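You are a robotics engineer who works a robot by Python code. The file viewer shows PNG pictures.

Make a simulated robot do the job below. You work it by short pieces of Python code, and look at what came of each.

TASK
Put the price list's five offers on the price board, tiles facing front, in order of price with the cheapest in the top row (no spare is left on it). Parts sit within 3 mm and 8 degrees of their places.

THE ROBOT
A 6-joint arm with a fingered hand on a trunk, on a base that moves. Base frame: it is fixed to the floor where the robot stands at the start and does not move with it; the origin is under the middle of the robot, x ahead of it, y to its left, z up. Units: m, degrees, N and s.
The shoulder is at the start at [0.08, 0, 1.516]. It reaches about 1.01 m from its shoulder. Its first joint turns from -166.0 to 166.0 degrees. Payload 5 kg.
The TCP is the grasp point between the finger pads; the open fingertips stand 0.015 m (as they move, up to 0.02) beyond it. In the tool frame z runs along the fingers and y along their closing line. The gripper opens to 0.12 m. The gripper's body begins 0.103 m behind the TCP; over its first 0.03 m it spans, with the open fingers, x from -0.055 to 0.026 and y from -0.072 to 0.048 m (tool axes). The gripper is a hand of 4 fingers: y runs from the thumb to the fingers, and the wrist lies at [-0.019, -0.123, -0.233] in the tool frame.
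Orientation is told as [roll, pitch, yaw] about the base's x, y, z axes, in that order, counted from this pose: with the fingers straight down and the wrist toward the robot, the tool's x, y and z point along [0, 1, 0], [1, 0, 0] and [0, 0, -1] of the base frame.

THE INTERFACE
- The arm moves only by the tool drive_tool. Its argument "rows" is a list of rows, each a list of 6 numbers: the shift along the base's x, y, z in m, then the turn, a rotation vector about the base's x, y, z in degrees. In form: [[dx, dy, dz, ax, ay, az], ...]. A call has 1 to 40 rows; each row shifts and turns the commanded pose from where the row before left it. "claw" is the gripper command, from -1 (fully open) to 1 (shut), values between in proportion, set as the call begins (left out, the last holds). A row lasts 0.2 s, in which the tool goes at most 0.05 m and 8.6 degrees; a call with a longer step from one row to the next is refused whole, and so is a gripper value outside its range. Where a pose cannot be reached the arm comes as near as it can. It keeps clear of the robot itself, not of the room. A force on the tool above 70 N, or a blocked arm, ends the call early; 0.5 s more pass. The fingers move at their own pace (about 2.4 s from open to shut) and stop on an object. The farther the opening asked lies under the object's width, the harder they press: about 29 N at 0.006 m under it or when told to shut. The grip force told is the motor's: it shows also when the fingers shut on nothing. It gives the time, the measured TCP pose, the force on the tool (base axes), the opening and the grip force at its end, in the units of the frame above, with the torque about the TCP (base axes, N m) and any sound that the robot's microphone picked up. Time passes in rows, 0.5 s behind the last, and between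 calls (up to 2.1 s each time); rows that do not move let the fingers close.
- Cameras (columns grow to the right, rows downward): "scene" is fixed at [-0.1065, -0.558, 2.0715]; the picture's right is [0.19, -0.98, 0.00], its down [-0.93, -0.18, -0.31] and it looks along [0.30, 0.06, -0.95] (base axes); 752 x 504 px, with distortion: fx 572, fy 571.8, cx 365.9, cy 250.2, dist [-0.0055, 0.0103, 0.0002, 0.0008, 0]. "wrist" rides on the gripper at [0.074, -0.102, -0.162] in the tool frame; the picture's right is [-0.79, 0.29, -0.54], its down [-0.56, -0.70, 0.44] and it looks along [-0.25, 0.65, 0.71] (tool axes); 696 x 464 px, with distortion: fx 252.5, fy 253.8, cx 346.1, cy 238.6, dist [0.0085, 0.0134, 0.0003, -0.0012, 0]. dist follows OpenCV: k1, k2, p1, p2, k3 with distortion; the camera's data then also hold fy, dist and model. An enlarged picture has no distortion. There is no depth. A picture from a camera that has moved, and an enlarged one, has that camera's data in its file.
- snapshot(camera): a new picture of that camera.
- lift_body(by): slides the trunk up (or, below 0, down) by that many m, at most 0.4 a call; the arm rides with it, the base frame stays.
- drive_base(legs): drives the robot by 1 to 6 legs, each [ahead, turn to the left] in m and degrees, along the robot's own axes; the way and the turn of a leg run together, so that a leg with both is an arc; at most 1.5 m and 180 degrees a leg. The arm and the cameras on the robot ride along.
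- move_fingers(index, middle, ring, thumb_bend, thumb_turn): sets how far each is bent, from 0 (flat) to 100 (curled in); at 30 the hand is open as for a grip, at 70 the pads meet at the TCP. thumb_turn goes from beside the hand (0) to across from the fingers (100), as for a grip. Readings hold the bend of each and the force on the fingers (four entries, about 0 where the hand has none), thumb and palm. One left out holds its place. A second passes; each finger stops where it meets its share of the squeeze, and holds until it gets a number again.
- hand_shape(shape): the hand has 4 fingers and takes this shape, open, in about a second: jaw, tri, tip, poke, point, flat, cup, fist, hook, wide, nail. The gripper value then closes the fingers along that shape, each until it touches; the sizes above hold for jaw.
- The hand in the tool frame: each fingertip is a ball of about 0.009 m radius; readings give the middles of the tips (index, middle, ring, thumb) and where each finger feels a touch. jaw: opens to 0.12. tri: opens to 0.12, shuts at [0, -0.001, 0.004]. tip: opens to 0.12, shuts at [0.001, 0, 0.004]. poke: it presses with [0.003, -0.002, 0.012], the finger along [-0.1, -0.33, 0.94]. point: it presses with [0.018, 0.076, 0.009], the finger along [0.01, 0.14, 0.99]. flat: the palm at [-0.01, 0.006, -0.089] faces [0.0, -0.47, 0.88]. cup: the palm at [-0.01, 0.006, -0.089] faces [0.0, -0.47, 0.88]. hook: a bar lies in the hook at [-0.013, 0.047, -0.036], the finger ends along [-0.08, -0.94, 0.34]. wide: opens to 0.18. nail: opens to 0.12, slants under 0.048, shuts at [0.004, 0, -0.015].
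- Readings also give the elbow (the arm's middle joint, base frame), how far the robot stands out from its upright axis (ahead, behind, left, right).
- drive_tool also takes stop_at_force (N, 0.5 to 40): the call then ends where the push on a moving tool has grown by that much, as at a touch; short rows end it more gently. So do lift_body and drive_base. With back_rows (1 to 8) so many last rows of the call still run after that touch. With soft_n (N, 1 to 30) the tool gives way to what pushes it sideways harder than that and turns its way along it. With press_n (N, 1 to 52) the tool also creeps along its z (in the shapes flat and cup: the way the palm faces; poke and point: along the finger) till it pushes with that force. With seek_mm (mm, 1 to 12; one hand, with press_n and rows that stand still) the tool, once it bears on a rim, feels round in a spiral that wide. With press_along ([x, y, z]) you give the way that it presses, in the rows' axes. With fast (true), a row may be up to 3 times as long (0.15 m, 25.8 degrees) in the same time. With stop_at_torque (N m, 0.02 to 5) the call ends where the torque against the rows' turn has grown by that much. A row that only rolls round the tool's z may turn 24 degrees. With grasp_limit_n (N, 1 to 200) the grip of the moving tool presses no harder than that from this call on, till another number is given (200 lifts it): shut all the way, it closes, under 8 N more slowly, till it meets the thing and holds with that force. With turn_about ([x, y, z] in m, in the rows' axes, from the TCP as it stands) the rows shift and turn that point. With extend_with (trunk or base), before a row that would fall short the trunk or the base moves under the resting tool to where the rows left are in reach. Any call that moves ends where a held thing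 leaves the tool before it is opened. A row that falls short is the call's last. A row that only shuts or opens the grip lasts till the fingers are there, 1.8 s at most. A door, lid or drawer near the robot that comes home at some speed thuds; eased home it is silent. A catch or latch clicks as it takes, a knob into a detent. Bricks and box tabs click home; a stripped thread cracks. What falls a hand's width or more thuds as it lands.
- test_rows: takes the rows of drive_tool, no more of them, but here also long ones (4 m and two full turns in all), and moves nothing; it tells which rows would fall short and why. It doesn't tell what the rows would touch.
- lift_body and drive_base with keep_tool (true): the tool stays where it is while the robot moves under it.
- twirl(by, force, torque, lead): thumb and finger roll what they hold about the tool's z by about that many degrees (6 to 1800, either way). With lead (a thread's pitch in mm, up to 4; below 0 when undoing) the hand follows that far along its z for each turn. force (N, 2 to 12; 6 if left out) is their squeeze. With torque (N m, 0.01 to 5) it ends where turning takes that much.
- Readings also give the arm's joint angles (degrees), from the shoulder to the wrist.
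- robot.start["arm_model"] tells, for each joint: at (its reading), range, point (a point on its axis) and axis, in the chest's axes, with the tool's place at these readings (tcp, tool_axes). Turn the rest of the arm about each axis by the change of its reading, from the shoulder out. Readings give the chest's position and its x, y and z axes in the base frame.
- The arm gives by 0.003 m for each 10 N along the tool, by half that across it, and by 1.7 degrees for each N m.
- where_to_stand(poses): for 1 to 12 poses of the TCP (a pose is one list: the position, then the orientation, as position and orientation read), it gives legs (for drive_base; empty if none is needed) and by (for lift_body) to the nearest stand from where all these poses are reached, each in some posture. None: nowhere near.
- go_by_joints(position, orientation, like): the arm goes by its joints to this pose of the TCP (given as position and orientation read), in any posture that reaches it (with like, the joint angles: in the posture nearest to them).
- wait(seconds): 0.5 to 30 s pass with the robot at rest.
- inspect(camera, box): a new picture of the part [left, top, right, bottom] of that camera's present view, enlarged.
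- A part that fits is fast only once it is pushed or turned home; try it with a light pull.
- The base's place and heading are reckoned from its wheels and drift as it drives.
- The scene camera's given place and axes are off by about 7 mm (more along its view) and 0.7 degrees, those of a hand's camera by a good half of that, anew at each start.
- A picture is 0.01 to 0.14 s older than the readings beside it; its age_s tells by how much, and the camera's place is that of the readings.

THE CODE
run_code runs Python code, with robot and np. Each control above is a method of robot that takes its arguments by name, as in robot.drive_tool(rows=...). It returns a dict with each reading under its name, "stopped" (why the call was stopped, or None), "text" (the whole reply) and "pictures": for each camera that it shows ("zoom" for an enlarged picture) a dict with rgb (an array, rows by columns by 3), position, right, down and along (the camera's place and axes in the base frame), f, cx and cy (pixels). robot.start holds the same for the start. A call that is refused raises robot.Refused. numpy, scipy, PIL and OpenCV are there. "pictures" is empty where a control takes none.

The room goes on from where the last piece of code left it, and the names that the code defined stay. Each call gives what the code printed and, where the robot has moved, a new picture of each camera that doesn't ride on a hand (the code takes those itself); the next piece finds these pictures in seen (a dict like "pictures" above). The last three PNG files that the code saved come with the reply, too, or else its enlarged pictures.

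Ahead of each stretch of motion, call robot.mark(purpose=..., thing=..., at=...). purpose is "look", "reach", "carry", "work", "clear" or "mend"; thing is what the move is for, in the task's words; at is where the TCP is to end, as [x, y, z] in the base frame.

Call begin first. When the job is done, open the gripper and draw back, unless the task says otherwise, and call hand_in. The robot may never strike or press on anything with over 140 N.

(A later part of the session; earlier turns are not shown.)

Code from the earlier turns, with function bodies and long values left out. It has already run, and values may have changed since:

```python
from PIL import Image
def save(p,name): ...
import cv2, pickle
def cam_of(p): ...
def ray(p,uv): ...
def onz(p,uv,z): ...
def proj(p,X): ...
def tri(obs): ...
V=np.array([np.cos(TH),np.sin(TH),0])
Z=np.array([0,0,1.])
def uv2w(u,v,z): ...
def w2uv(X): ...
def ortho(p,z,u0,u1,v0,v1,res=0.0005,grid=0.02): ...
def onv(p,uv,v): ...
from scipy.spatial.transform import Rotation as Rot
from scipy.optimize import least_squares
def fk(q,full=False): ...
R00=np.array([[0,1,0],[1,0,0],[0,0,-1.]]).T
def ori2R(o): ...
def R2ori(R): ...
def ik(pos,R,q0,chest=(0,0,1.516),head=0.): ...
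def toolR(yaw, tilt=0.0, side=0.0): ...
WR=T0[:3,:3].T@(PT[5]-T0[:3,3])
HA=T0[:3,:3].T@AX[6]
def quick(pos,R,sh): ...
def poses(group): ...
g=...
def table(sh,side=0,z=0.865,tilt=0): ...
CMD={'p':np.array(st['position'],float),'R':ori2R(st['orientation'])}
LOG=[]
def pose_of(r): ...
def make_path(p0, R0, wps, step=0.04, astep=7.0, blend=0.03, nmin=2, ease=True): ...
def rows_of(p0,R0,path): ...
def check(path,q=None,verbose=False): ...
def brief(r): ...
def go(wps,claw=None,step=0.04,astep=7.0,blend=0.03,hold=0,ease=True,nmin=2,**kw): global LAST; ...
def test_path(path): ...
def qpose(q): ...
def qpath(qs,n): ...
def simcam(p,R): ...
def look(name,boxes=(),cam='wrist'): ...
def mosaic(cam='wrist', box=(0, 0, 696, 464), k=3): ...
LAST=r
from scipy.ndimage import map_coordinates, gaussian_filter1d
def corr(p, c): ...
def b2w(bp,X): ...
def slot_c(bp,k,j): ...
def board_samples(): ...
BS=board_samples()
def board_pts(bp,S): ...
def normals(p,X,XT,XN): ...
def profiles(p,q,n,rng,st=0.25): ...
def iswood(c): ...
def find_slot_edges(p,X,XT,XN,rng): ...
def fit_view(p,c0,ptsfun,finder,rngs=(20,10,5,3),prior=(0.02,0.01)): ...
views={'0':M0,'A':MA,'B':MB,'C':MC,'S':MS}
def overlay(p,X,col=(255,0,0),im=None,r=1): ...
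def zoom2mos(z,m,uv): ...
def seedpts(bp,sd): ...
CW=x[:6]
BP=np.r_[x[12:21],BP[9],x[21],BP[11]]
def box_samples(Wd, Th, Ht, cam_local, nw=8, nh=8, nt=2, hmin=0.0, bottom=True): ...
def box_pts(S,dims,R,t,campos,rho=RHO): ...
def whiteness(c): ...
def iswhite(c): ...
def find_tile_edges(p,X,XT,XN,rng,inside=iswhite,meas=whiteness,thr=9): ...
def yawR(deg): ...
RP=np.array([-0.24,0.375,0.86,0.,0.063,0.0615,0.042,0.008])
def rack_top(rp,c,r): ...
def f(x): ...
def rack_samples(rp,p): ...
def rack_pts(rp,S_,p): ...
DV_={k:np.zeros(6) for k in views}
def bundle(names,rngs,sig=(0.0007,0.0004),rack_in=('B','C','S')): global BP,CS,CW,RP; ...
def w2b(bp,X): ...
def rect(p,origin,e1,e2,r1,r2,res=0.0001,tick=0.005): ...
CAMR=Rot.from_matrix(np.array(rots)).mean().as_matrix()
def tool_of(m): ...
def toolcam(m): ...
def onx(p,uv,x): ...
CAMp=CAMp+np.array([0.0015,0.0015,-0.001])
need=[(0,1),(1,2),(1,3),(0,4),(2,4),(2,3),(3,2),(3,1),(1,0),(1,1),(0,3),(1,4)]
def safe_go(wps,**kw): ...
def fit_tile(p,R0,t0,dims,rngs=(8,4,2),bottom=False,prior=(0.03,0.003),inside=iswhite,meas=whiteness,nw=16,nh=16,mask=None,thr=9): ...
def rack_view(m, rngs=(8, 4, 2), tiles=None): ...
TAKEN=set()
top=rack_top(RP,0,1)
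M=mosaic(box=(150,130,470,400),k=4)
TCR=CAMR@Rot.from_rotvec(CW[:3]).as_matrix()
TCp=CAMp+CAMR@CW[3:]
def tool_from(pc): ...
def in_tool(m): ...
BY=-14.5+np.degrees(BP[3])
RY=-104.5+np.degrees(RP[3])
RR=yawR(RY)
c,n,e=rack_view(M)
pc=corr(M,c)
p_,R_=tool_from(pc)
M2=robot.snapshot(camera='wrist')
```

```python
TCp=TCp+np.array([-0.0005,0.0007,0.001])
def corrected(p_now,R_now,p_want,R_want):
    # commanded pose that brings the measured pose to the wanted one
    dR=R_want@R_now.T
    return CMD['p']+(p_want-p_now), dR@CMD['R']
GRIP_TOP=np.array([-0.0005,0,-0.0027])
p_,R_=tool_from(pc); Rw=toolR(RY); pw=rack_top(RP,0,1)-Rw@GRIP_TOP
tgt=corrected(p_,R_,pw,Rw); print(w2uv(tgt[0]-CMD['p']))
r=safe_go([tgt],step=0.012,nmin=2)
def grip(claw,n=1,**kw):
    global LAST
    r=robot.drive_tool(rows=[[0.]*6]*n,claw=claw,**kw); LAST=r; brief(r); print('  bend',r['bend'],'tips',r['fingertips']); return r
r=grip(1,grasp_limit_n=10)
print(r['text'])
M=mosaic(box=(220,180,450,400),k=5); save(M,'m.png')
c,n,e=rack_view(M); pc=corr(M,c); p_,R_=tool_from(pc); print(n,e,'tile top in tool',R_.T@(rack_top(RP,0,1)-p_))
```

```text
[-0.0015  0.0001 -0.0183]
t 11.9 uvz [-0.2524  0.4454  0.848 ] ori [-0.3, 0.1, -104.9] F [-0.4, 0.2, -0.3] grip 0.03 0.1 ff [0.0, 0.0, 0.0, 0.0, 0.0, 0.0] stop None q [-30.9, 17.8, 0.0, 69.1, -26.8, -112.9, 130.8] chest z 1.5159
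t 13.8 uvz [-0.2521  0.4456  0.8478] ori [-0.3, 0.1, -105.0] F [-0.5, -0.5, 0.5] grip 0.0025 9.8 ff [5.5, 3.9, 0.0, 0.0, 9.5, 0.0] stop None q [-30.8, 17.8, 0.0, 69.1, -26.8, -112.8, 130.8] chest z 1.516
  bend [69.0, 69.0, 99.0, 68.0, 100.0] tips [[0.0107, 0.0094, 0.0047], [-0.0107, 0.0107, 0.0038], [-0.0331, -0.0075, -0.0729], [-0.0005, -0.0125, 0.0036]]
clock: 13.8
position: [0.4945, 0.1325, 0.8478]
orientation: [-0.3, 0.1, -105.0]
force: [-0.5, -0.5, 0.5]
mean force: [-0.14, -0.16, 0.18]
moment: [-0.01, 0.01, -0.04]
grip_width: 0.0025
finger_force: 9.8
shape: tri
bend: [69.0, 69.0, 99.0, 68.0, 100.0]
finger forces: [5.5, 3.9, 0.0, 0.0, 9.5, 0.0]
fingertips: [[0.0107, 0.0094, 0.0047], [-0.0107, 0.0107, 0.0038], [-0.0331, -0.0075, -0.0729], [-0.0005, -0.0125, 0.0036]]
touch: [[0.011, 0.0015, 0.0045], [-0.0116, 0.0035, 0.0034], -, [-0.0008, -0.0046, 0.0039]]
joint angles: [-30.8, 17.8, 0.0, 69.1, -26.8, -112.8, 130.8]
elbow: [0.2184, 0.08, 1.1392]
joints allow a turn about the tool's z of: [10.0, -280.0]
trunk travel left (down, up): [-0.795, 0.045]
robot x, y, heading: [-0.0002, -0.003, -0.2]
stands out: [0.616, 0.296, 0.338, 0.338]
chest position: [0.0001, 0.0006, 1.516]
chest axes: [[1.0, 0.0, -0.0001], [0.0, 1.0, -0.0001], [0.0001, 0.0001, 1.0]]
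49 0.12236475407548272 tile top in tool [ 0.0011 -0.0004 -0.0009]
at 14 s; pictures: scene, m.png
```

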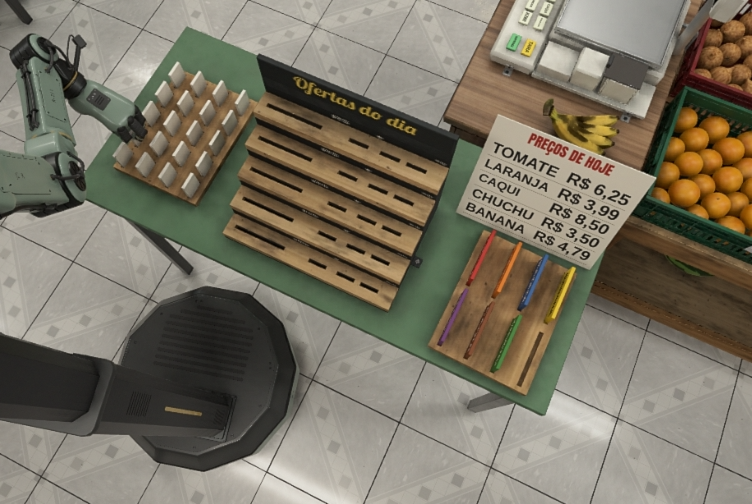

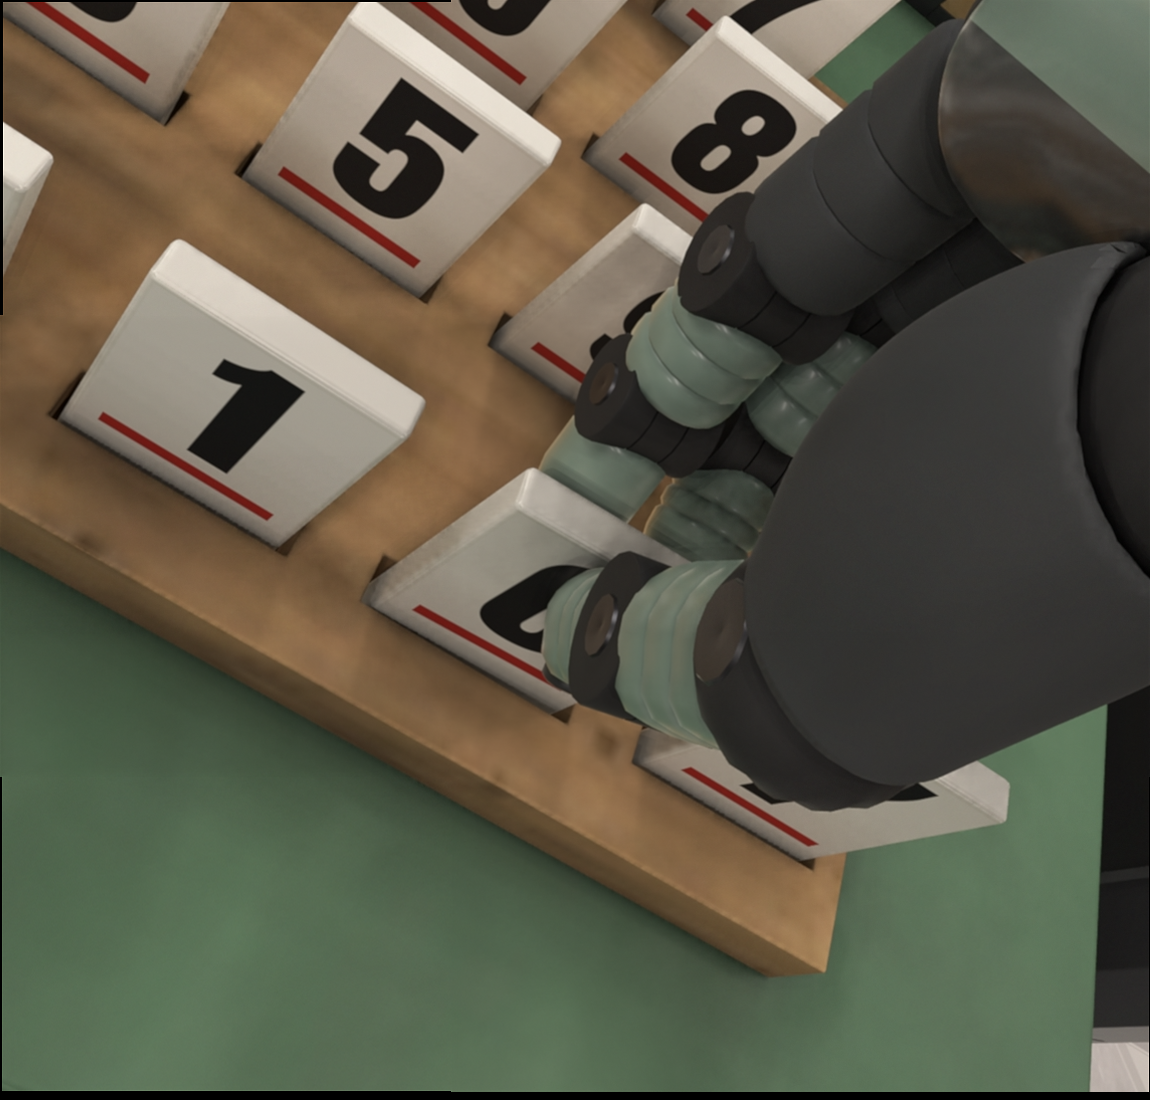

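```python
from scipy.interpolate import BSpline
def Rs_of(A):  # A: n x 3 (yaw,tilt,side) degrees
    A=np.atleast_2d(A)
    return Rot.from_euler('ZXY',np.c_[A[:,0],A[:,2],-A[:,1]],degrees=True).as_matrix()@R00
def ang_of(R):
    e=Rot.from_matrix(R@R00.T).as_euler('ZXY',degrees=True); return np.array([e[0],-e[2],e[1]])
assert np.allclose(Rs_of([[-70,12,7]])[0],toolR(-70,12,7))
E1=np.array([0.0386,-0.407]); E2=np.array([-0.0388,-0.340]); a1=np.arctan2(E1[0],-E1[1]); a2=np.arctan2(E2[0],-E2[1]); l1=np.linalg.norm(E1); l2=np.linalg.norm(E2)
def stand_now():
    ch=np.array(LAST['chest position']); ax=np.array(LAST['chest axes'][0]); return ch+0.08*np.array([ax[0],ax[1],0]),np.degrees(np.arctan2(ax[1],ax[0]))
def arm(P,Rs,stand=None):
    sh,hd=stand or stand_now()
    w=P+Rs@WR; d=w-sh; r=np.hypot(d[:,0],d[:,1]); D=np.linalg.norm(d,axis=1); h=np.c_[d[:,0]/r,d[:,1]/r,0*r]
    J1=(hd-np.degrees(np.arctan2(d[:,1],d[:,0]))+180)%360-180
    Dc=np.minimum(D,l1+l2-1e-4); g=np.arctan2(r,-d[:,2])
    t1=g-np.arccos(np.clip((l1*l1+Dc*Dc-l2*l2)/(2*l1*Dc),-1,1)); t2=g+np.arccos(np.clip((l2*l2+Dc*Dc-l1*l1)/(2*l2*Dc),-1,1))
    J2=t1-a1; J24=t2-a2; f=np.sin(J24)[:,None]*h-np.cos(J24)[:,None]*Z
    J6=np.degrees(np.arccos(np.clip((f*(Rs@HA)).sum(1),-1,1)))
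    el=sh+l1*(np.sin(t1)[:,None]*h-np.cos(t1)[:,None]*Z)
    return dict(J1=J1,J2=np.degrees(J2),J4=np.degrees(J24-J2),J6=J6,D=D,elbow=el,wrist=w)
print({k:v for k,v in arm(CMD['p'][None],CMD['R'][None]).items()})
def hand_spheres(open_=0.008,shape='tri'):
    o=(open_-0.008)/2; S_=[]
    def chain(pts,n=3):
        for a,b in zip(pts[:-1],pts[1:]):
            for t in np.linspace(0,1,n,endpoint=False): S_.append(np.array(a)*(1-t)+np.array(b)*t)
        S_.append(np.array(pts[-1]))
    chain([(0.011,0.012+o,0.0045,.009),(0.012,0.026+.8*o,-0.0105,.0095),(0.013,0.043+.5*o,-0.033,.0105),(0.014,0.037,-0.075,.013)])
    if shape!='tip': chain([(-0.011,0.012+o,0.004,.009),(-0.011,0.029+.8*o,-0.008,.0095),(-0.01,0.051+.5*o,-0.027,.0105),(-0.009,0.039,-0.073,.013)])
    else: chain([(-0.01,0.0,-0.045,.01),(-0.01,0.022,-0.028,.0105),(-0.009,0.039,-0.073,.013)])
    if shape=='jaw': chain([(-0.036,0.012+o,0.0,.009),(-0.036,0.028+.8*o,-0.012,.0095),(-0.035,0.046+.5*o,-0.033,.0105),(-0.033,0.037,-0.075,.013)])
    else: chain([(-0.033,0.0,-0.048,.01),(-0.033,0.022,-0.033,.0105),(-0.033,0.037,-0.075,.013)])
    chain([(0,-0.013-o,0.0036,.0095),(0,-0.026-.8*o,-0.02,.011),(0,-0.037-.5*o,-0.053,.014),(0,-0.04,-0.11,.022)])
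    for x in(0.005,-0.03): chain([(x,0.025,-0.09,.024),(x,-0.04,-0.14,.03)],2)
    chain([(-0.019,-0.06,-0.15,.042),(-0.019,-0.123,-0.233,.055)],2)
    S_.append(np.array([0.078,-0.11,-0.17,.03]))
    return np.array(S_)
def tile_spheres(Rt_,t,Wd,Ht):
    n=3 if Wd<0.06 else 7
    return np.array([np.r_[t+Rt_@np.array([a,0,-h]),0.004] for a in np.linspace(-Wd/2+.003,Wd/2-.003,n) for h in(0.004,Ht/2,Ht-0.003)])
PLACED=set(); NTAKEN=set(); NP=np.array([0.632,0.348,0.848,np.radians(-2.3),0.064,0.149,0.130,0.008])
def boxes():
    B=[]  # frame, centre, half
    def add(fr,c,h): B.append((b2w(fr,np.array(c)),yawR(-14.5+np.degrees(fr[3])),np.array(h)))
    for k in range(5): add(BP,[-0.021,k*BP[4]+0.1-(0.072 if k==4 else 0.044 if k==3 else 0.016 if k==2 else 0)-0.0,k*BP[5]-0.1],[0.216,0.128-(0.072 if k==4 else 0.044 if k==3 else 0.016 if k==2 else 0),0.1])
    add(BP,[-0.021,4.5*BP[4]+0.006,0.115],[0.216,0.006,0.2])
    for k,j in PLACED: add(BP,slot_c(BP,k,j)+[0,0,0.02],[0.065 if j==0 else 0.022,0.005,0.033])
    for c in range(4):
        for r_ in range(5):
            if (c,r_) not in TAKEN: add(RP,[c*RP[4],r_*RP[5],-0.03],[0.005,0.022,0.03])
    add(RP,[1.5*RP[4],2*RP[5],-0.0545-0.05],[0.118,0.157,0.05])
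    for c in range(4):
        for r_ in range(2):
            if (c,r_) not in NTAKEN and (c,r_)!=(3,0): add(NP,[c*NP[4],r_*NP[5],-0.03],[0.005,0.065,0.03])
    add(NP,[1.5*NP[4],0.5*NP[5],-0.0545-0.05],[0.118,0.152,0.05])
    B.append((uv2w(0.28,0.52,0.7785-0.03),yawR(-14.5),np.array([0.62,0.27,0.03])))
    B.append((uv2w(0.71,0.66,0.9),yawR(-14.5),np.array([0.18,0.06,0.17])))
    return np.array([b[0] for b in B]),np.array([b[1] for b in B]),np.array([b[2] for b in B])
def clearance(P,Rs,SP,BX):
    X=P[:,None,:]+np.einsum('nij,sj->nsi',Rs,SP[:,:3])
    L=np.einsum('nsbi,bij->nsbj',X[:,:,None,:]-BX[0][None,None],BX[1]); q=np.abs(L)-BX[2]
    d=np.linalg.norm(np.maximum(q,0),axis=-1)+np.minimum(q.max(-1),0)
    return d.min(-1)-SP[None,:,3]
def plan(p0,R0,p1,R1,SP,via=None,margin=0.016,stand=None,nc=8,N=40,j6=112.5,d0=Z,d1=Z,lead=(0.012,0.012),verbose=True):
    BX=boxes(); A0,A1=ang_of(R0),ang_of(R1); k=3
    kn=np.r_[[0]*k,np.linspace(0,1,nc-k+1),[1]*k]; ts=np.linspace(0,1,N); Bm=BSpline.design_matrix(ts,kn,k).toarray()
    sc=np.array([1,1,1,.003,.004,.004]); x0=np.r_[p0,A0]*sc; x1=np.r_[p1,A1]*sc
    s=np.linspace(0,1,nc-2)[:,None]; s=np.clip((s-0.08)/0.84,0,1)
    C=x0+(x1-x0)*s
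    if via is not None:
        vv=np.vstack([x0[:3]+[0,0,0.06],via,x1[:3]+[0,0,0.04]]); dd=np.r_[0,np.cumsum(np.linalg.norm(np.diff(vv,axis=0),axis=1))]
        C[:,:3]=np.array([np.interp(s[:,0]*dd[-1],dd,vv[:,i]) for i in range(3)]).T
    else: C[:,2]+=0.07
    c0=clearance(np.array([p0,p1]),np.array([R0,R1]),SP,BX)
    ar0=arm(np.array([p0,p1]),np.array([R0,R1]),stand); j6=max(j6,ar0['J6'].max()+0.2); Dm=max(0.735,ar0['D'].max())
    def build(x):
        C=x[2:].reshape(-1,6)
        return np.vstack([x0,x0+np.r_[d0*(lead[0]+abs(x[0])),0,0,0],C,x1+np.r_[d1*(lead[1]+abs(x[1])),0,0,0],x1])
    def f(x,info=False):
        Y=Bm@build(x); P=Y[:,:3]; Rs=Rs_of(Y[:,3:]/sc[3:]); cl=clearance(P,Rs,SP,BX); a=arm(P,Rs,stand)
        e0=np.linalg.norm(P-p0,axis=1)[:,None]; e1=np.linalg.norm(P-p1,axis=1)[:,None]
        need=np.minimum(margin,np.minimum(c0[0][None]+0.22*np.maximum(e0-0.004,0),c0[1][None]+0.22*np.maximum(e1-0.004,0)))
        if info: return Y,P,Rs,cl,a,need
        col=np.minimum(np.maximum(-12.5-a['J2'],0),np.maximum(64-np.abs(a['J1']),0))
        return np.r_[np.diff(Y,axis=0).ravel()*1.0,np.diff(Y,2,axis=0).ravel()*3,np.diff(Y[:,4:],axis=0).ravel()*2,np.maximum(need-cl,0).max(1)*15,np.maximum(a['J6']-j6,0)*0.03,col*0.03,np.maximum(a['D']-Dm,0)*10,np.maximum(np.abs(a['J1'])-117,0)*0.03,np.maximum(a['J4']-143,0)*0.03]
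    sol=least_squares(f,np.r_[0.02,0.01,C[1:-1].ravel()],x_scale=0.01,max_nfev=60,ftol=1e-4)
    Y,P,Rs,cl,a,need=f(sol.x,True)
    if verbose: print('plan: len %.2f worst short %.4f J2min %.0f J6max %.1f J1 %.0f..%.0f Dmax %.3f zmax %.3f'%(np.linalg.norm(np.diff(P,axis=0),axis=1).sum(),(need-cl).max(),a['J2'].min(),a['J6'].max(),a['J1'].min(),a['J1'].max(),a['D'].max(),P[:,2].max()))
    Yd=BSpline.design_matrix(np.linspace(0,1,300),kn,k).toarray()@build(sol.x)
    return Yd[:,:3],Yd[:,3:]/sc[3:],(need-cl).max()
def timed(P,A,vmax=0.042,amax=7.5,v0=0.007,v1=0.006,acc=0.009):
    # rows along a dense path: soft start, soft end, slower in bends
    dl=np.maximum(np.linalg.norm(np.diff(P,axis=0),axis=1),np.linalg.norm(np.diff(A,axis=0),axis=1)*vmax/amax)+1e-9
    s=np.r_[0,np.cumsum(dl)]; L=s[-1]; ss=np.linspace(0,L,400); Q=np.array([np.interp(ss,s,P[:,i]) for i in range(3)]).T; h=L/399
    w=max(1,int(0.008/h)); kap=np.zeros(400); kap[w:-w]=np.linalg.norm(Q[2*w:]-2*Q[w:-w]+Q[:-2*w],axis=1)/(w*h)**2
    v=np.minimum(vmax,np.sqrt(0.014/np.maximum(kap,1e-3))); v=np.maximum(v,0.01); v[0]=v0*0.5; v[-1]=v1*0.5
    for i in range(1,400): v[i]=min(v[i],np.sqrt(v[i-1]**2+2*acc*h))
    for i in range(398,-1,-1): v[i]=min(v[i],np.sqrt(v[i+1]**2+2*acc*h))
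    t=np.r_[0,np.cumsum(2*h/(v[1:]+v[:-1]))]; n=int(np.ceil(t[-1])); si=np.interp(np.linspace(0,t[-1],n+1)[1:],t,ss)
    Pn=np.array([np.interp(si,s,P[:,i]) for i in range(3)]).T; An=np.array([np.interp(si,s,A[:,i]) for i in range(3)]).T
    return list(zip(Pn,Rs_of(An)))
def run(path,claw=None,test=True,**kw):
    global LAST
    if test:
        t=test_path(path)['text'].split('\n')[0]
        if 'every row' not in t: print('NOT MOVED:',t); raise RuntimeError('path')
    if claw is not None: kw['claw']=claw
    r=robot.drive_tool(rows=rows_of(CMD['p'],CMD['R'],path),**kw); LAST=r; LOG.append({k:v for k,v in r.items() if k!='pictures'})
    if r['stopped']: CMD['p'],CMD['R']=pose_of(r); print('STOPPED',r['stopped'])
    else: CMD['p'],CMD['R']=path[-1]
    brief(r); return r
TH_=0.068
TINT=np.array([[-1,0,0],[0,1,0],[0,0,-1.]]).T   # tile axes in the tool frame
TAKEN.add((0,1))
SP=np.vstack([hand_spheres(),tile_spheres(TINT,np.array([0.001,-0.001,-0.001]),0.044,TH_)])
p0=CMD['p']+Z*0.015; p1=b2w(BP,slot_c(BP,0,3))+Z*(TH_+0.010)
import time; t0=time.time()
Pd,Ad,bad=plan(p0,CMD['R'],p1,toolR(BY),SP,via=np.array([uv2w(-0.05,0.46,0.97),uv2w(0.12,0.42,1.0)]),lead=(0.003,0.01)); print(time.time()-t0)
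Pd=np.vstack([CMD['p'],Pd]); Ad=np.vstack([Ad[0],Ad]); path=timed(Pd,Ad)
for p,R in path: a=arm(p[None],R[None]); print(w2uv(p),ang_of(R).round(0),a['J1'].round(0),a['J2'].round(0),a['J6'].round(1),clearance(p[None],R[None],SP,boxes()).min().round(4))
print(test_path(path)['text'])
```

```text
{'J1': array([-30.8428]), 'J2': array([17.9488]), 'J4': array([68.8538]), 'J6': array([112.7631]), 'D': array([0.661]), 'elbow': array([[0.2193, 0.0837, 1.1407]]), 'wrist': array([[0.5089, 0.2567, 1.083 ]])}
plan: len 0.76 worst short 0.0002 J2min -13 J6max 115.7 J1 -31..88 Dmax 0.651 zmax 0.990
4.076932907104492
[-0.2531  0.446   0.8573] [-105.   -0.   -0.] [-31.] [18.] [114.] -0.0042
[-0.2508  0.4468  0.8702] [-103.   -0.   -0.] [-31.] [17.] [115.5] 0.0088
[-0.2423  0.4486  0.8837] [-100.   -2.   -0.] [-30.] [14.] [115.7] 0.0158
[-0.2278  0.4504  0.902 ] [-94.  -3.   0.] [-29.] [11.] [115.6] 0.0175
[-0.2029  0.451   0.9253] [-88.  -5.   0.] [-26.] [7.] [114.9] 0.0134
[-0.1687  0.448   0.9464] [-82.  -6.   0.] [-22.] [3.] [114.1] 0.031
[-0.1316  0.442   0.9607] [-79.  -6.  -0.] [-17.] [-1.] [113.4] 0.0456
[-0.0932  0.4348  0.9708] [-78.  -6.  -1.] [-12.] [-4.] [112.2] 0.056
[-0.0542  0.4274  0.978 ] [-76.  -6.  -2.] [-7.] [-6.] [110.4] 0.062
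[-0.0148  0.4207  0.9832] [-75.  -5.  -3.] [-1.] [-9.] [107.5] 0.0597
[0.025  0.4158 0.9872] [-72.  -5.  -3.] [7.] [-11.] [103.4] 0.0429
[0.0652 0.413  0.9897] [-68.  -5.  -4.] [16.] [-12.] [98.4] 0.0184
[0.1055 0.411  0.9899] [-63.  -5.  -4.] [25.] [-13.] [92.9] 0.0164
[0.1455 0.4072 0.987 ] [-58.  -5.  -4.] [36.] [-12.] [87.9] 0.0159
[0.1845 0.3992 0.9806] [-52.  -4.  -3.] [46.] [-12.] [83.7] 0.0183
[0.222  0.3876 0.9716] [-46.  -4.  -3.] [56.] [-11.] [80.9] 0.0278
[0.2588 0.3749 0.961 ] [-41.  -3.  -3.] [65.] [-9.] [79.9] 0.0365
[0.2956 0.3629 0.9497] [-35.  -2.  -2.] [73.] [-5.] [80.6] 0.0253
[0.3331 0.3531 0.9384] [-30.  -1.  -2.] [79.] [-1.] [82.3] 0.0174
[0.3698 0.346  0.9267] [-24.  -1.  -1.] [84.] [5.] [84.1] 0.0164
[0.3992 0.3417 0.915 ] [-20.  -0.  -1.] [86.] [10.] [85.] 0.0205
[0.4192 0.3394 0.9028] [-17.  -0.  -0.] [88.] [14.] [84.8] 0.0235
[0.4285 0.3385 0.8908] [-15.  -0.  -0.] [88.] [15.] [83.8] 0.0169
[0.4298 0.3384 0.8839] [-15.  -0.   0.] [88.] [16.] [82.9] 0.01
would fall short: row 3 (row 3: joint 5 at its end (1 is at the shoulder); short by 0.01 m and 2.0 degrees; another posture of the arm reaches the last pose; with extend_with the robot looks for a place from which the rows are in reach)
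fingertips at the last pose, as now bent (base frame): [[0.231, -0.493, 0.878], [0.226, -0.515, 0.879], [0.203, -0.531, 0.956], [0.207, -0.498, 0.88]]
at 14 s; pictures: scene
```

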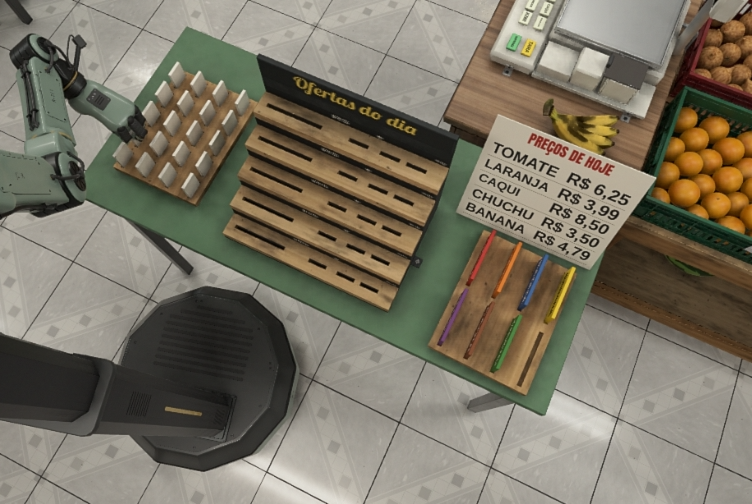

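```python
def plan(p0,R0,p1,R1,SP,via=None,margin=0.016,stand=None,nc=8,N=44,j6=112.0,d0=Z,d1=Z,lead=(0.004,0.008),verbose=True):
    BX=boxes(); A0,A1=ang_of(R0),ang_of(R1); k=3
    kn=np.r_[[0]*k,np.linspace(0,1,nc-k+1),[1]*k]; ts=np.linspace(0,1,N); Bm=BSpline.design_matrix(ts,kn,k).toarray()
    sc=np.array([1,1,1,.003,.004,.004]); x0=np.r_[p0,A0]*sc; x1=np.r_[p1,A1]*sc
    s=np.linspace(0,1,nc-2)[:,None]; s=np.clip((s-0.08)/0.84,0,1)
    C=x0+(x1-x0)*s
    if via is not None:
        vv=np.vstack([x0[:3]+[0,0,0.06],via,x1[:3]+[0,0,0.04]]); dd=np.r_[0,np.cumsum(np.linalg.norm(np.diff(vv,axis=0),axis=1))]
        C[:,:3]=np.array([np.interp(s[:,0]*dd[-1],dd,vv[:,i]) for i in range(3)]).T
    else: C[:,2]+=0.07
    c0=clearance(np.array([p0,p1]),np.array([R0,R1]),SP,BX)
    ar0=arm(np.array([p0,p1]),np.array([R0,R1]),stand); Dm=max(0.735,ar0['D'].max())
    def build(x):
        C=x[4:].reshape(-1,6)
        return np.vstack([x0,x0+np.r_[d0*(lead[0]+abs(x[0])),x[2],0,0],C,x1+np.r_[d1*(lead[1]+abs(x[1])),x[3],0,0],x1])
    def f(x,info=False):
        Y=Bm@build(x); P=Y[:,:3]; Rs=Rs_of(Y[:,3:]/sc[3:]); cl=clearance(P,Rs,SP,BX); a=arm(P,Rs,stand)
        e0=np.linalg.norm(P-p0,axis=1)[:,None]; e1=np.linalg.norm(P-p1,axis=1)[:,None]
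        need=np.minimum(margin,np.minimum(c0[0][None]+0.22*np.maximum(e0-0.004,0),c0[1][None]+0.22*np.maximum(e1-0.004,0)))
        if info: return Y,P,Rs,cl,a,need
        lim=np.maximum(j6,np.maximum(ar0['J6'][0]-60*e0[:,0],ar0['J6'][1]-60*e1[:,0]))
        col=np.minimum(np.maximum(-12.5-a['J2'],0),np.maximum(64-np.abs(a['J1']),0))
        return np.r_[np.diff(Y,axis=0).ravel()*1.0,np.diff(Y,2,axis=0).ravel()*3,np.diff(Y[:,4:],axis=0).ravel()*2,x[2:4]*0.6,np.maximum(need-cl,0).max(1)*15,np.maximum(a['J6']-lim,0)*0.04,col*0.03,np.maximum(a['D']-Dm,0)*10,np.maximum(np.abs(a['J1'])-117,0)*0.03,np.maximum(a['J4']-143,0)*0.03]
    sol=least_squares(f,np.r_[0.02,0.01,0,0,C[1:-1].ravel()],x_scale=0.01,max_nfev=60,ftol=1e-4)
    Y,P,Rs,cl,a,need=f(sol.x,True)
    if verbose: print('plan: len %.2f worst short %.4f J2min %.0f J6max %.1f J1 %.0f..%.0f Dmax %.3f zmax %.3f'%(np.linalg.norm(np.diff(P,axis=0),axis=1).sum(),(need-cl).max(),a['J2'].min(),a['J6'].max(),a['J1'].min(),a['J1'].max(),a['D'].max(),P[:,2].max()))
    Yd=BSpline.design_matrix(np.linspace(0,1,300),kn,k).toarray()@build(sol.x)
    return Yd[:,:3],Yd[:,3:]/sc[3:],(need-cl).max()
def timed(P,A,vmax=0.042,amax=7.5,v0=0.007,v1=0.006,acc=0.009,slow0=0.,slow1=0.,vs=0.007):
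    dl=np.maximum(np.linalg.norm(np.diff(P,axis=0),axis=1),np.linalg.norm(np.diff(A,axis=0),axis=1)*vmax/amax)+1e-9
    s=np.r_[0,np.cumsum(dl)]; L=s[-1]; ss=np.linspace(0,L,600); Q=np.array([np.interp(ss,s,P[:,i]) for i in range(3)]).T; h=L/599
    w=min(200,max(1,int(0.008/h))); kap=np.zeros(600); kap[w:-w]=np.linalg.norm(Q[2*w:]-2*Q[w:-w]+Q[:-2*w],axis=1)/(w*h)**2
    v=np.minimum(vmax,np.sqrt(0.014/np.maximum(kap,1e-3))); v=np.maximum(v,min(0.01,vmax)); v[ss<slow0]=vs; v[ss>L-slow1]=vs; v[0]=v0*0.5; v[-1]=v1*0.5
    for i in range(1,600): v[i]=min(v[i],np.sqrt(v[i-1]**2+2*acc*h))
    for i in range(598,-1,-1): v[i]=min(v[i],np.sqrt(v[i+1]**2+2*acc*h))
    t=np.r_[0,np.cumsum(2*h/(v[1:]+v[:-1]))]; n=int(np.ceil(t[-1])); si=np.interp(np.linspace(0,t[-1],n+1)[1:],t,ss)
    Pn=np.array([np.interp(si,s,P[:,i]) for i in range(3)]).T; An=np.array([np.interp(si,s,A[:,i]) for i in range(3)]).T
    return list(zip(Pn,Rs_of(An)))
def show(path,SP):
    BX=boxes()
    for p,R in path: a=arm(p[None],R[None]); print(w2uv(p),ang_of(R).round(0),a['J1'].round(0),a['J2'].round(0),a['J6'].round(1),clearance(p[None],R[None],SP,BX).min().round(4))
Pd,Ad,bad=plan(p0,CMD['R'],p1,toolR(BY),SP,via=np.array([uv2w(-0.05,0.46,0.97),uv2w(0.12,0.42,1.0)]))
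Pd=np.vstack([CMD['p'],Pd]); Ad=np.vstack([Ad[0],Ad]); path=timed(Pd,Ad,slow0=0.014); show(path[:8],SP); print(len(path))
robot.mark(purpose='carry',thing='digit tile 0 (CAQUI 8,50)',at=[float(x) for x in b2w(BP,slot_c(BP,0,3))+Z*0.058])
assert bad<0.003
r=run(path); print(r['fingertips'],r.get('touch'))
M=mosaic(box=(170,120,470,400),k=4); save(M,'m.png')
```

```text
plan: len 0.77 worst short 0.0001 J2min -13 J6max 115.2 J1 -31..88 Dmax 0.651 zmax 0.991
[-0.2531  0.446   0.8559] [-105.   -0.   -0.] [-31.] [18.] [113.8] -0.0056
[-0.2531  0.446   0.8628] [-105.   -0.   -0.] [-31.] [18.] [114.9] 0.0013
[-0.2529  0.4461  0.8668] [-103.   -0.   -0.] [-31.] [17.] [115.] 0.0053
[-0.2513  0.4467  0.8723] [-99.  -0.  -0.] [-31.] [16.] [114.6] 0.0109
[-0.2461  0.4484  0.8826] [-94.  -1.  -0.] [-31.] [14.] [114.] 0.0163
[-0.2345  0.4514  0.8994] [-88.  -1.   0.] [-31.] [10.] [112.8] 0.0142
[-0.2139  0.455   0.9212] [-80.  -2.   1.] [-28.] [6.] [111.1] 0.0154
[-0.1837  0.4573  0.9437] [-74.  -3.   1.] [-24.] [2.] [109.] 0.0279
26
t 19.6 uvz [0.4319 0.3377 0.8821] ori [0.0, -0.2, -15.0] F [0.1, 0.3, -0.9] grip 0.0025 9.8 ff [5.5, 3.6, 0.0, 0.0, 9.1, 0.0] stop None q [88.3, 15.6, 0.0, 77.8, 35.7, -82.7, -74.7] chest z 1.516
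[[0.0107, 0.0094, 0.0047], [-0.0119, 0.0094, 0.005], [-0.034, -0.0047, -0.0782], [0.0018, -0.0126, 0.0033]] [[0.0105, 0.0027, 0.0045], [-0.0121, 0.0039, 0.0042], None, [0.0003, -0.0045, 0.0039]]
at 20 s; pictures: scene, m.png
```

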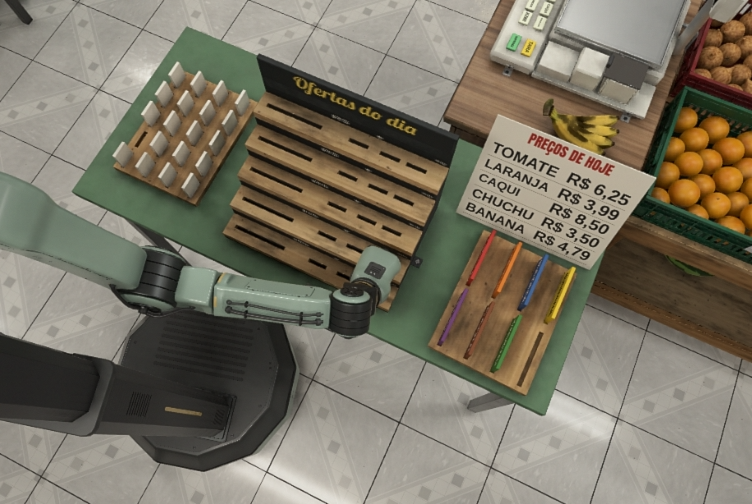

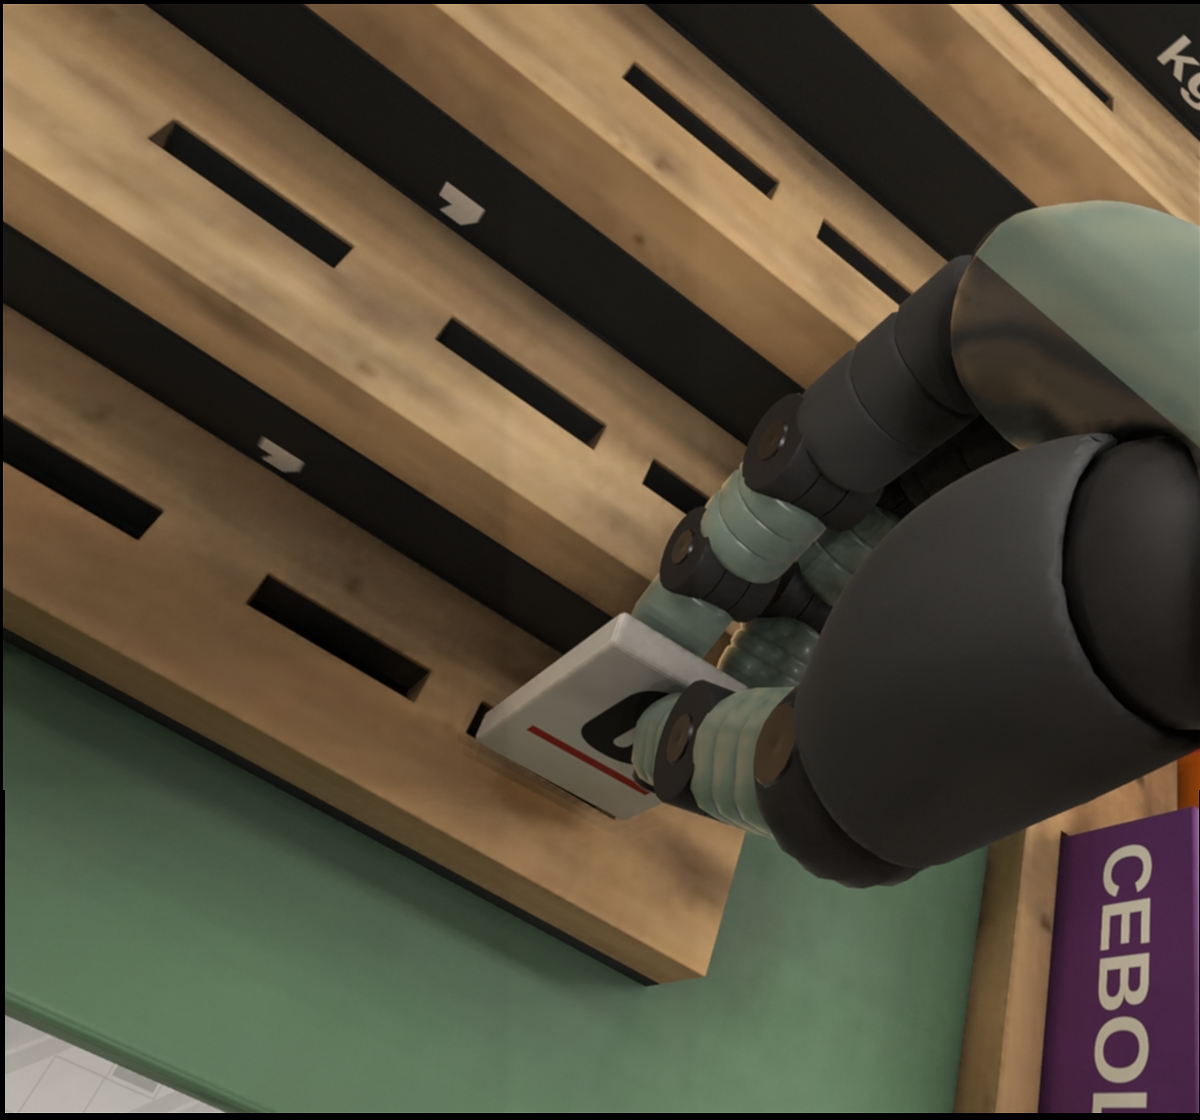

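```python
def iswhite(c): return (c.min(-1)>45)&((c.max(-1)-c.min(-1))<0.24*c.max(-1))&(c[...,0]>=c[...,1]-2)
def redness(c): return c[...,0]-c[...,1]*0.5-c[...,2]*0.5
def isred(c): return (c[...,0]>1.7*c[...,1])&(c[...,0]>45)&(c[...,1]<1.5*c[...,2]+8)
RED=np.array([0.0165,0.0445,0.048])
def red_samples():
    S=[(t,0,0,1) for t in np.linspace(-.9,.9,16)]+[(t,1,0,-1) for t in np.linspace(-.9,.9,16)]
    S+=[(s,t,s,0) for s in(-1,1) for t in(.3,.43,.57,.7)]
    return np.array(S,float)
RS=red_samples()
def red_pts(S,R,t,red=None):
    red=RED if red is None else red
    X=np.c_[S[:,0]*red[0],np.full(len(S),-0.004),-(red[1]+S[:,1]*(red[2]-red[1]))]
    No=np.c_[S[:,2],0*S[:,0],S[:,3]]; Tn=np.c_[S[:,3],0*S[:,0],-S[:,2]]
    return X@R.T+t,(X+Tn*.001)@R.T+t,(X+No*.001)@R.T+t
def find_red(p,X,XT,XN,rng):
    q,n,sc=normals(p,X,XT,XN)
    ts,pr=profiles(p,q,n,rng+4); g=gaussian_filter1d(pr[...,1]+pr[...,2],3,axis=1,order=1)*2
    out=np.roll(pr,-12,1); ins=np.roll(pr,9,1)
    ok=isred(ins)&iswhite(out)&(np.abs(ts)<=rng)[None]
    s=np.where(ok,g,0); i=np.clip(s.argmax(1),1,len(ts)-2); ar=np.arange(len(q))
    a,b,c=g[ar,i-1],g[ar,i],g[ar,i+1]; t=ts[i]+np.clip((a-c)/(2*(a-2*b+c)-1e-9),-1,1)*0.25
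    return (s[ar,i]>6)&(b>=a)&(b>=c),q+n*t[:,None],n
# red line geometry from the rack pictures
for nm in('D','C'):
    m=views[nm]; c,_,_=rack_view(m); p=corr(m,c); D=[]
    for cc in range(4):
        for r_ in range(5):
            t=rack_top(RP,cc,r_); good,mm,n=find_red(p,*red_pts(RS,RR,t),4)
            if good.sum()>25: D.append((t,good,mm,n))
    f=lambda x:np.concatenate([((proj(p,red_pts(RS[g],RR,t+RR[:,0]*x[3],x)[0])-mm[g])*n[g]).sum(1) for t,g,mm,n in D])
    s=least_squares(f,np.r_[RED,0],x_scale=.001,loss='cauchy',f_scale=0.5); print(nm,len(D),s.x*1000,np.median(np.abs(s.fun)))
    if nm=='D': RED=s.x[:3]
def board_view(m,rngs=(8,4,2.5),c0=None):
    keep=np.array([(int(a),int(b)) not in PLACED for a,b in BS[:,:2]])
    c,good,mm,n,res=fit_view(m,CW if c0 is None else c0,lambda:board_pts(BP,BS[keep]),find_slot_edges,rngs=rngs,prior=(0.002,0.001))
    return c,good.sum(),np.median(np.abs(res))
MW=mosaic(box=(20,20,470,440),k=3.5)
c,n,e=board_view(MW); print('board',np.degrees(c[:3]-CW[:3]).round(2),((c[3:]-CW[3:])*1000).round(2),n,e)
c2,n,e=board_view(M); print('board',np.degrees(c2[:3]-CW[:3]).round(2),((c2[3:]-CW[3:])*1000).round(2),n,e)
MT=mosaic(box=(265,255,380,340),k=6)
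def fit_held(m,R0,t0,Ht,freeH=False,rngs=(12,6,3,2.5),prior=(0.05,0.05,0.03,0.004,0.001,0.003),Wd=0.0438,cam=None):
    p=cam or in_tool(m); x=np.zeros(7); pr=np.r_[prior,0.01 if freeH else 1e-6]
    def pose(x): return R0@Rot.from_rotvec(x[:3]).as_matrix(),t0+R0@x[3:6]
    for rng in rngs:
        R,t=pose(x); dims=(Wd,0.0079,Ht+x[6]); S_=box_samples(*dims,R.T@(p['position']-t),nw=24,nh=24,nt=5)
        g1,m1,n1=find_tile_edges(p,*box_pts(S_,dims,R,t,p['position']),rng,iswhite,whiteness,5)
        g2,m2,n2=find_red(p,*red_pts(RS,R,t),rng)
        def f(x,raw=False):
            R,t=pose(x)
            e=np.r_[((proj(p,box_pts(S_[g1],(Wd,0.0079,Ht+x[6]),R,t,p['position'])[0])-m1[g1])*n1[g1]).sum(1),((proj(p,red_pts(RS[g2],R,t)[0])-m2[g2])*n2[g2]).sum(1)]
            if raw: return e
            sc=max(0.5,rng/4)
            return np.r_[np.sign(e)*np.sqrt(np.log1p((e/sc)**2))*sc,x/pr*0.7]
        x=least_squares(f,x,x_scale=0.001).x
    R,t=pose(x); e=f(x,True)
    im=overlay(p,box_pts(S_,dims,R,t,p['position'])[0]); im=overlay(p,red_pts(RS,R,t)[0],(0,255,255),im)
    for q in np.vstack([m1[g1],m2[g2]]): cv2.circle(im,(int(q[0]*16),int(q[1]*16)),10,(0,255,0),-1,cv2.LINE_AA,4)
    print('held: rot',np.degrees(Rot.from_matrix(TINT.T@R).as_rotvec()).round(2),'top',(t*1000).round(2),'H %.2f'%((Ht+x[6])*1000),'n',g1.sum(),g2.sum(),'res %.2f'%np.median(np.abs(e)))
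    return R,t,Ht+x[6],im
Rh,th,Hh,im=fit_held(MT,TINT,np.array([0.0011,-0.001,-0.0009]),0.068,True)
Image.fromarray(cv2.resize(im,None,fx=1.8,fy=1.8,interpolation=cv2.INTER_CUBIC)).save('o1.png')
```

```text
D 7 [16.3842 44.4317 47.6321 -0.0461] 0.21206826079477803
C 13 [16.3766 44.513  47.5038 -0.1409] 0.09259784274201409
board [-0.05 -0.08 -0.13] [ 1.8   0.6  -0.91] 188 0.31478348693887603
board [-0.21 -0.01 -0.14] [ 1.46 -0.05 -1.12] 93 0.4097592929042484
held: rot [-2.13  0.15  2.14] top [ 1.46  0.73 -1.34] H 68.14 n 44 35 res 0.14
at 20 s; pictures: o1.png
```

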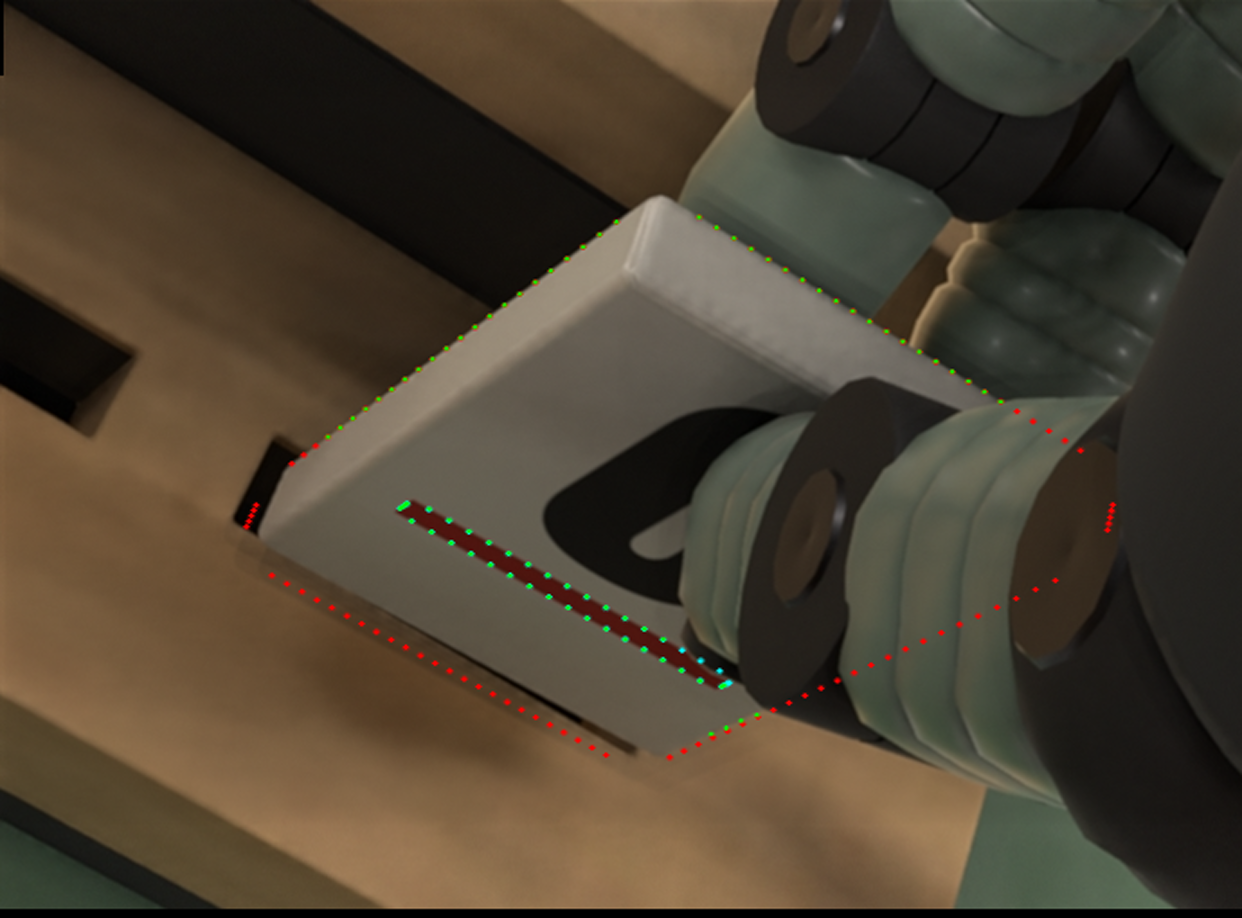

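```python
def iswhite(c): return (c.min(-1)>40)&((c.max(-1)-c.min(-1))<0.34*c.max(-1))&(c[...,0]>=c[...,1]-2)
Rh,th,Hh,im=fit_held(MT,Rh,th,0.064,True,rngs=(6,4,3,2.5))
Image.fromarray(cv2.resize(im,None,fx=1.8,fy=1.8,interpolation=cv2.INTER_CUBIC)).save('o1.png')
views['E']=MW; DV_['E']=c-CW
_rs=rack_samples
bundle(list(views),(3,2),rack_in=('B','C','S','D'))
BY=-14.5+np.degrees(BP[3]); RB=yawR(BY); RY=-104.5+np.degrees(RP[3]); RR=yawR(RY)
c,n,e=board_view(MW); pc=corr(MW,c)
X,XT,XN=board_pts(BP,BS); good,mm,nn=find_slot_edges(pc,X,XT,XN,3); res=((mm-proj(pc,X))*nn).sum(1); sc=normals(pc,X,XT,XN)[2]
for side,sel in(('back',BS[:,5]==1),('front',BS[:,5]==-1),('left',BS[:,4]==-1),('right',BS[:,4]==1)):
    print(side,[(k,int((g:=good&sel&(BS[:,0]==k)).sum()),round(float(np.median((res/sc)[g])),2)) for k in range(5) if (good&sel&(BS[:,0]==k)).sum()])
```

```text
held: rot [-2.48  0.37  2.23] top [1.   1.63 0.01] H 65.47 n 78 37 res 0.20
0 [-0.018  0.006  0.002] [ 0.09 -0.08  0.42]
A [ 0.007 -0.022  0.034] [-0.59 -0.14 -0.07]
B [0.022 0.049 0.025] [-0.02 -0.44 -0.26]
C [ 0.007 -0.064 -0.034] [-0.33  0.49 -0.14]
D [-0.023  0.012  0.033] [ 0.01 -0.28  0.53]
E [ 0.005  0.022 -0.062] [ 0.8   0.45 -0.51]
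0 b 317 0.39 | A b 298 0.18 | B b 222 0.16 | B r 97 0.09 | C b 183 0.2 | C r 211 0.09 | S b 368 0.08 | S r 218 0.04 | D b 16 0.22 | D r 115 0.12 | E b 183 0.27 | 
CW [ 0.0751  0.2128 -0.1631] [-4.4256 -0.1817 -2.2136] CS [0.4326 0.0978 0.1412] [-4.0912 -1.0539  5.0309]
BP [ 298.08  339.22  805.92   -6.62   55.88   49.87 -151.62   71.85  131.68   45.07  130.91    8.83] -0.37902034877488067
RP [-252.49  383.82  847.85   -5.65   63.89   62.84   43.79    7.83] -0.3237532364497577
back [(0, 14, 0.1), (1, 19, 0.11), (2, 13, -1.38), (3, 14, -0.2)]
front [(0, 10, 0.22), (1, 19, 0.14), (2, 13, 0.01), (3, 14, -0.2), (4, 3, -0.71)]
left [(0, 9, 0.06), (1, 9, 0.03), (2, 9, 0.03), (3, 6, 0.09), (4, 1, 0.22)]
right [(0, 9, 0.03), (1, 9, 0.04), (2, 9, 0.02), (3, 9, 0.04), (4, 1, -0.06)]
at 20 s; pictures: o1.png
```

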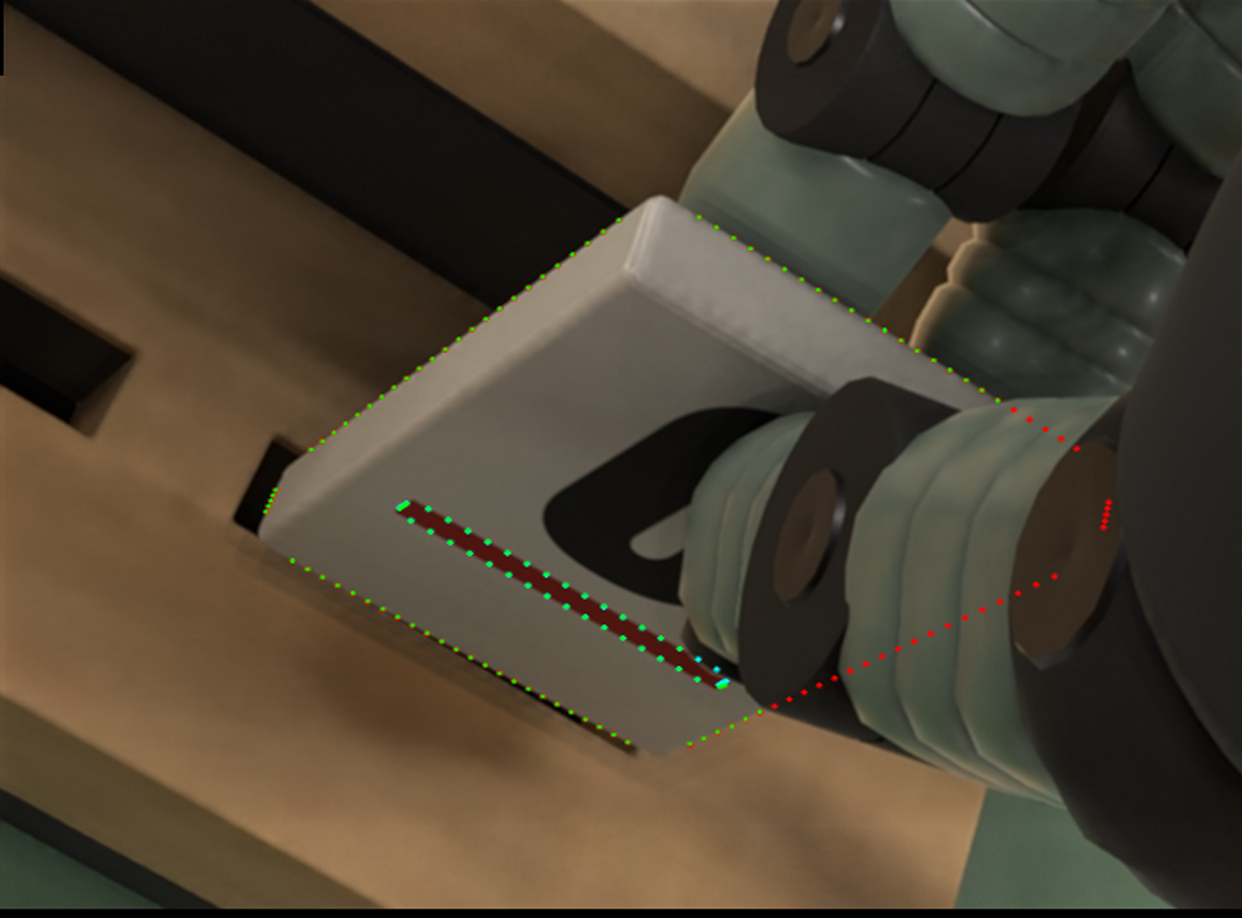

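```python
def gam(im,g=0.55): return (255*(im/255.)**g).astype(np.uint8)
a=robot.inspect(camera='wrist',box=[222,252,292,302])['pictures']['zoom']
b=robot.inspect(camera='wrist',box=[198,142,268,192])['pictures']['zoom']
d=robot.inspect(camera='wrist',box=[316,128,376,176])['pictures']['zoom']
e=robot.inspect(camera='wrist',box=[20,150,110,215])['pictures']['zoom']
Image.fromarray(gam(np.vstack([np.hstack([a['rgb'],b['rgb']]),np.hstack([d['rgb'],e['rgb']])]))).save('o1.png')
```

```text
at 20 s; pictures: o1.png
```

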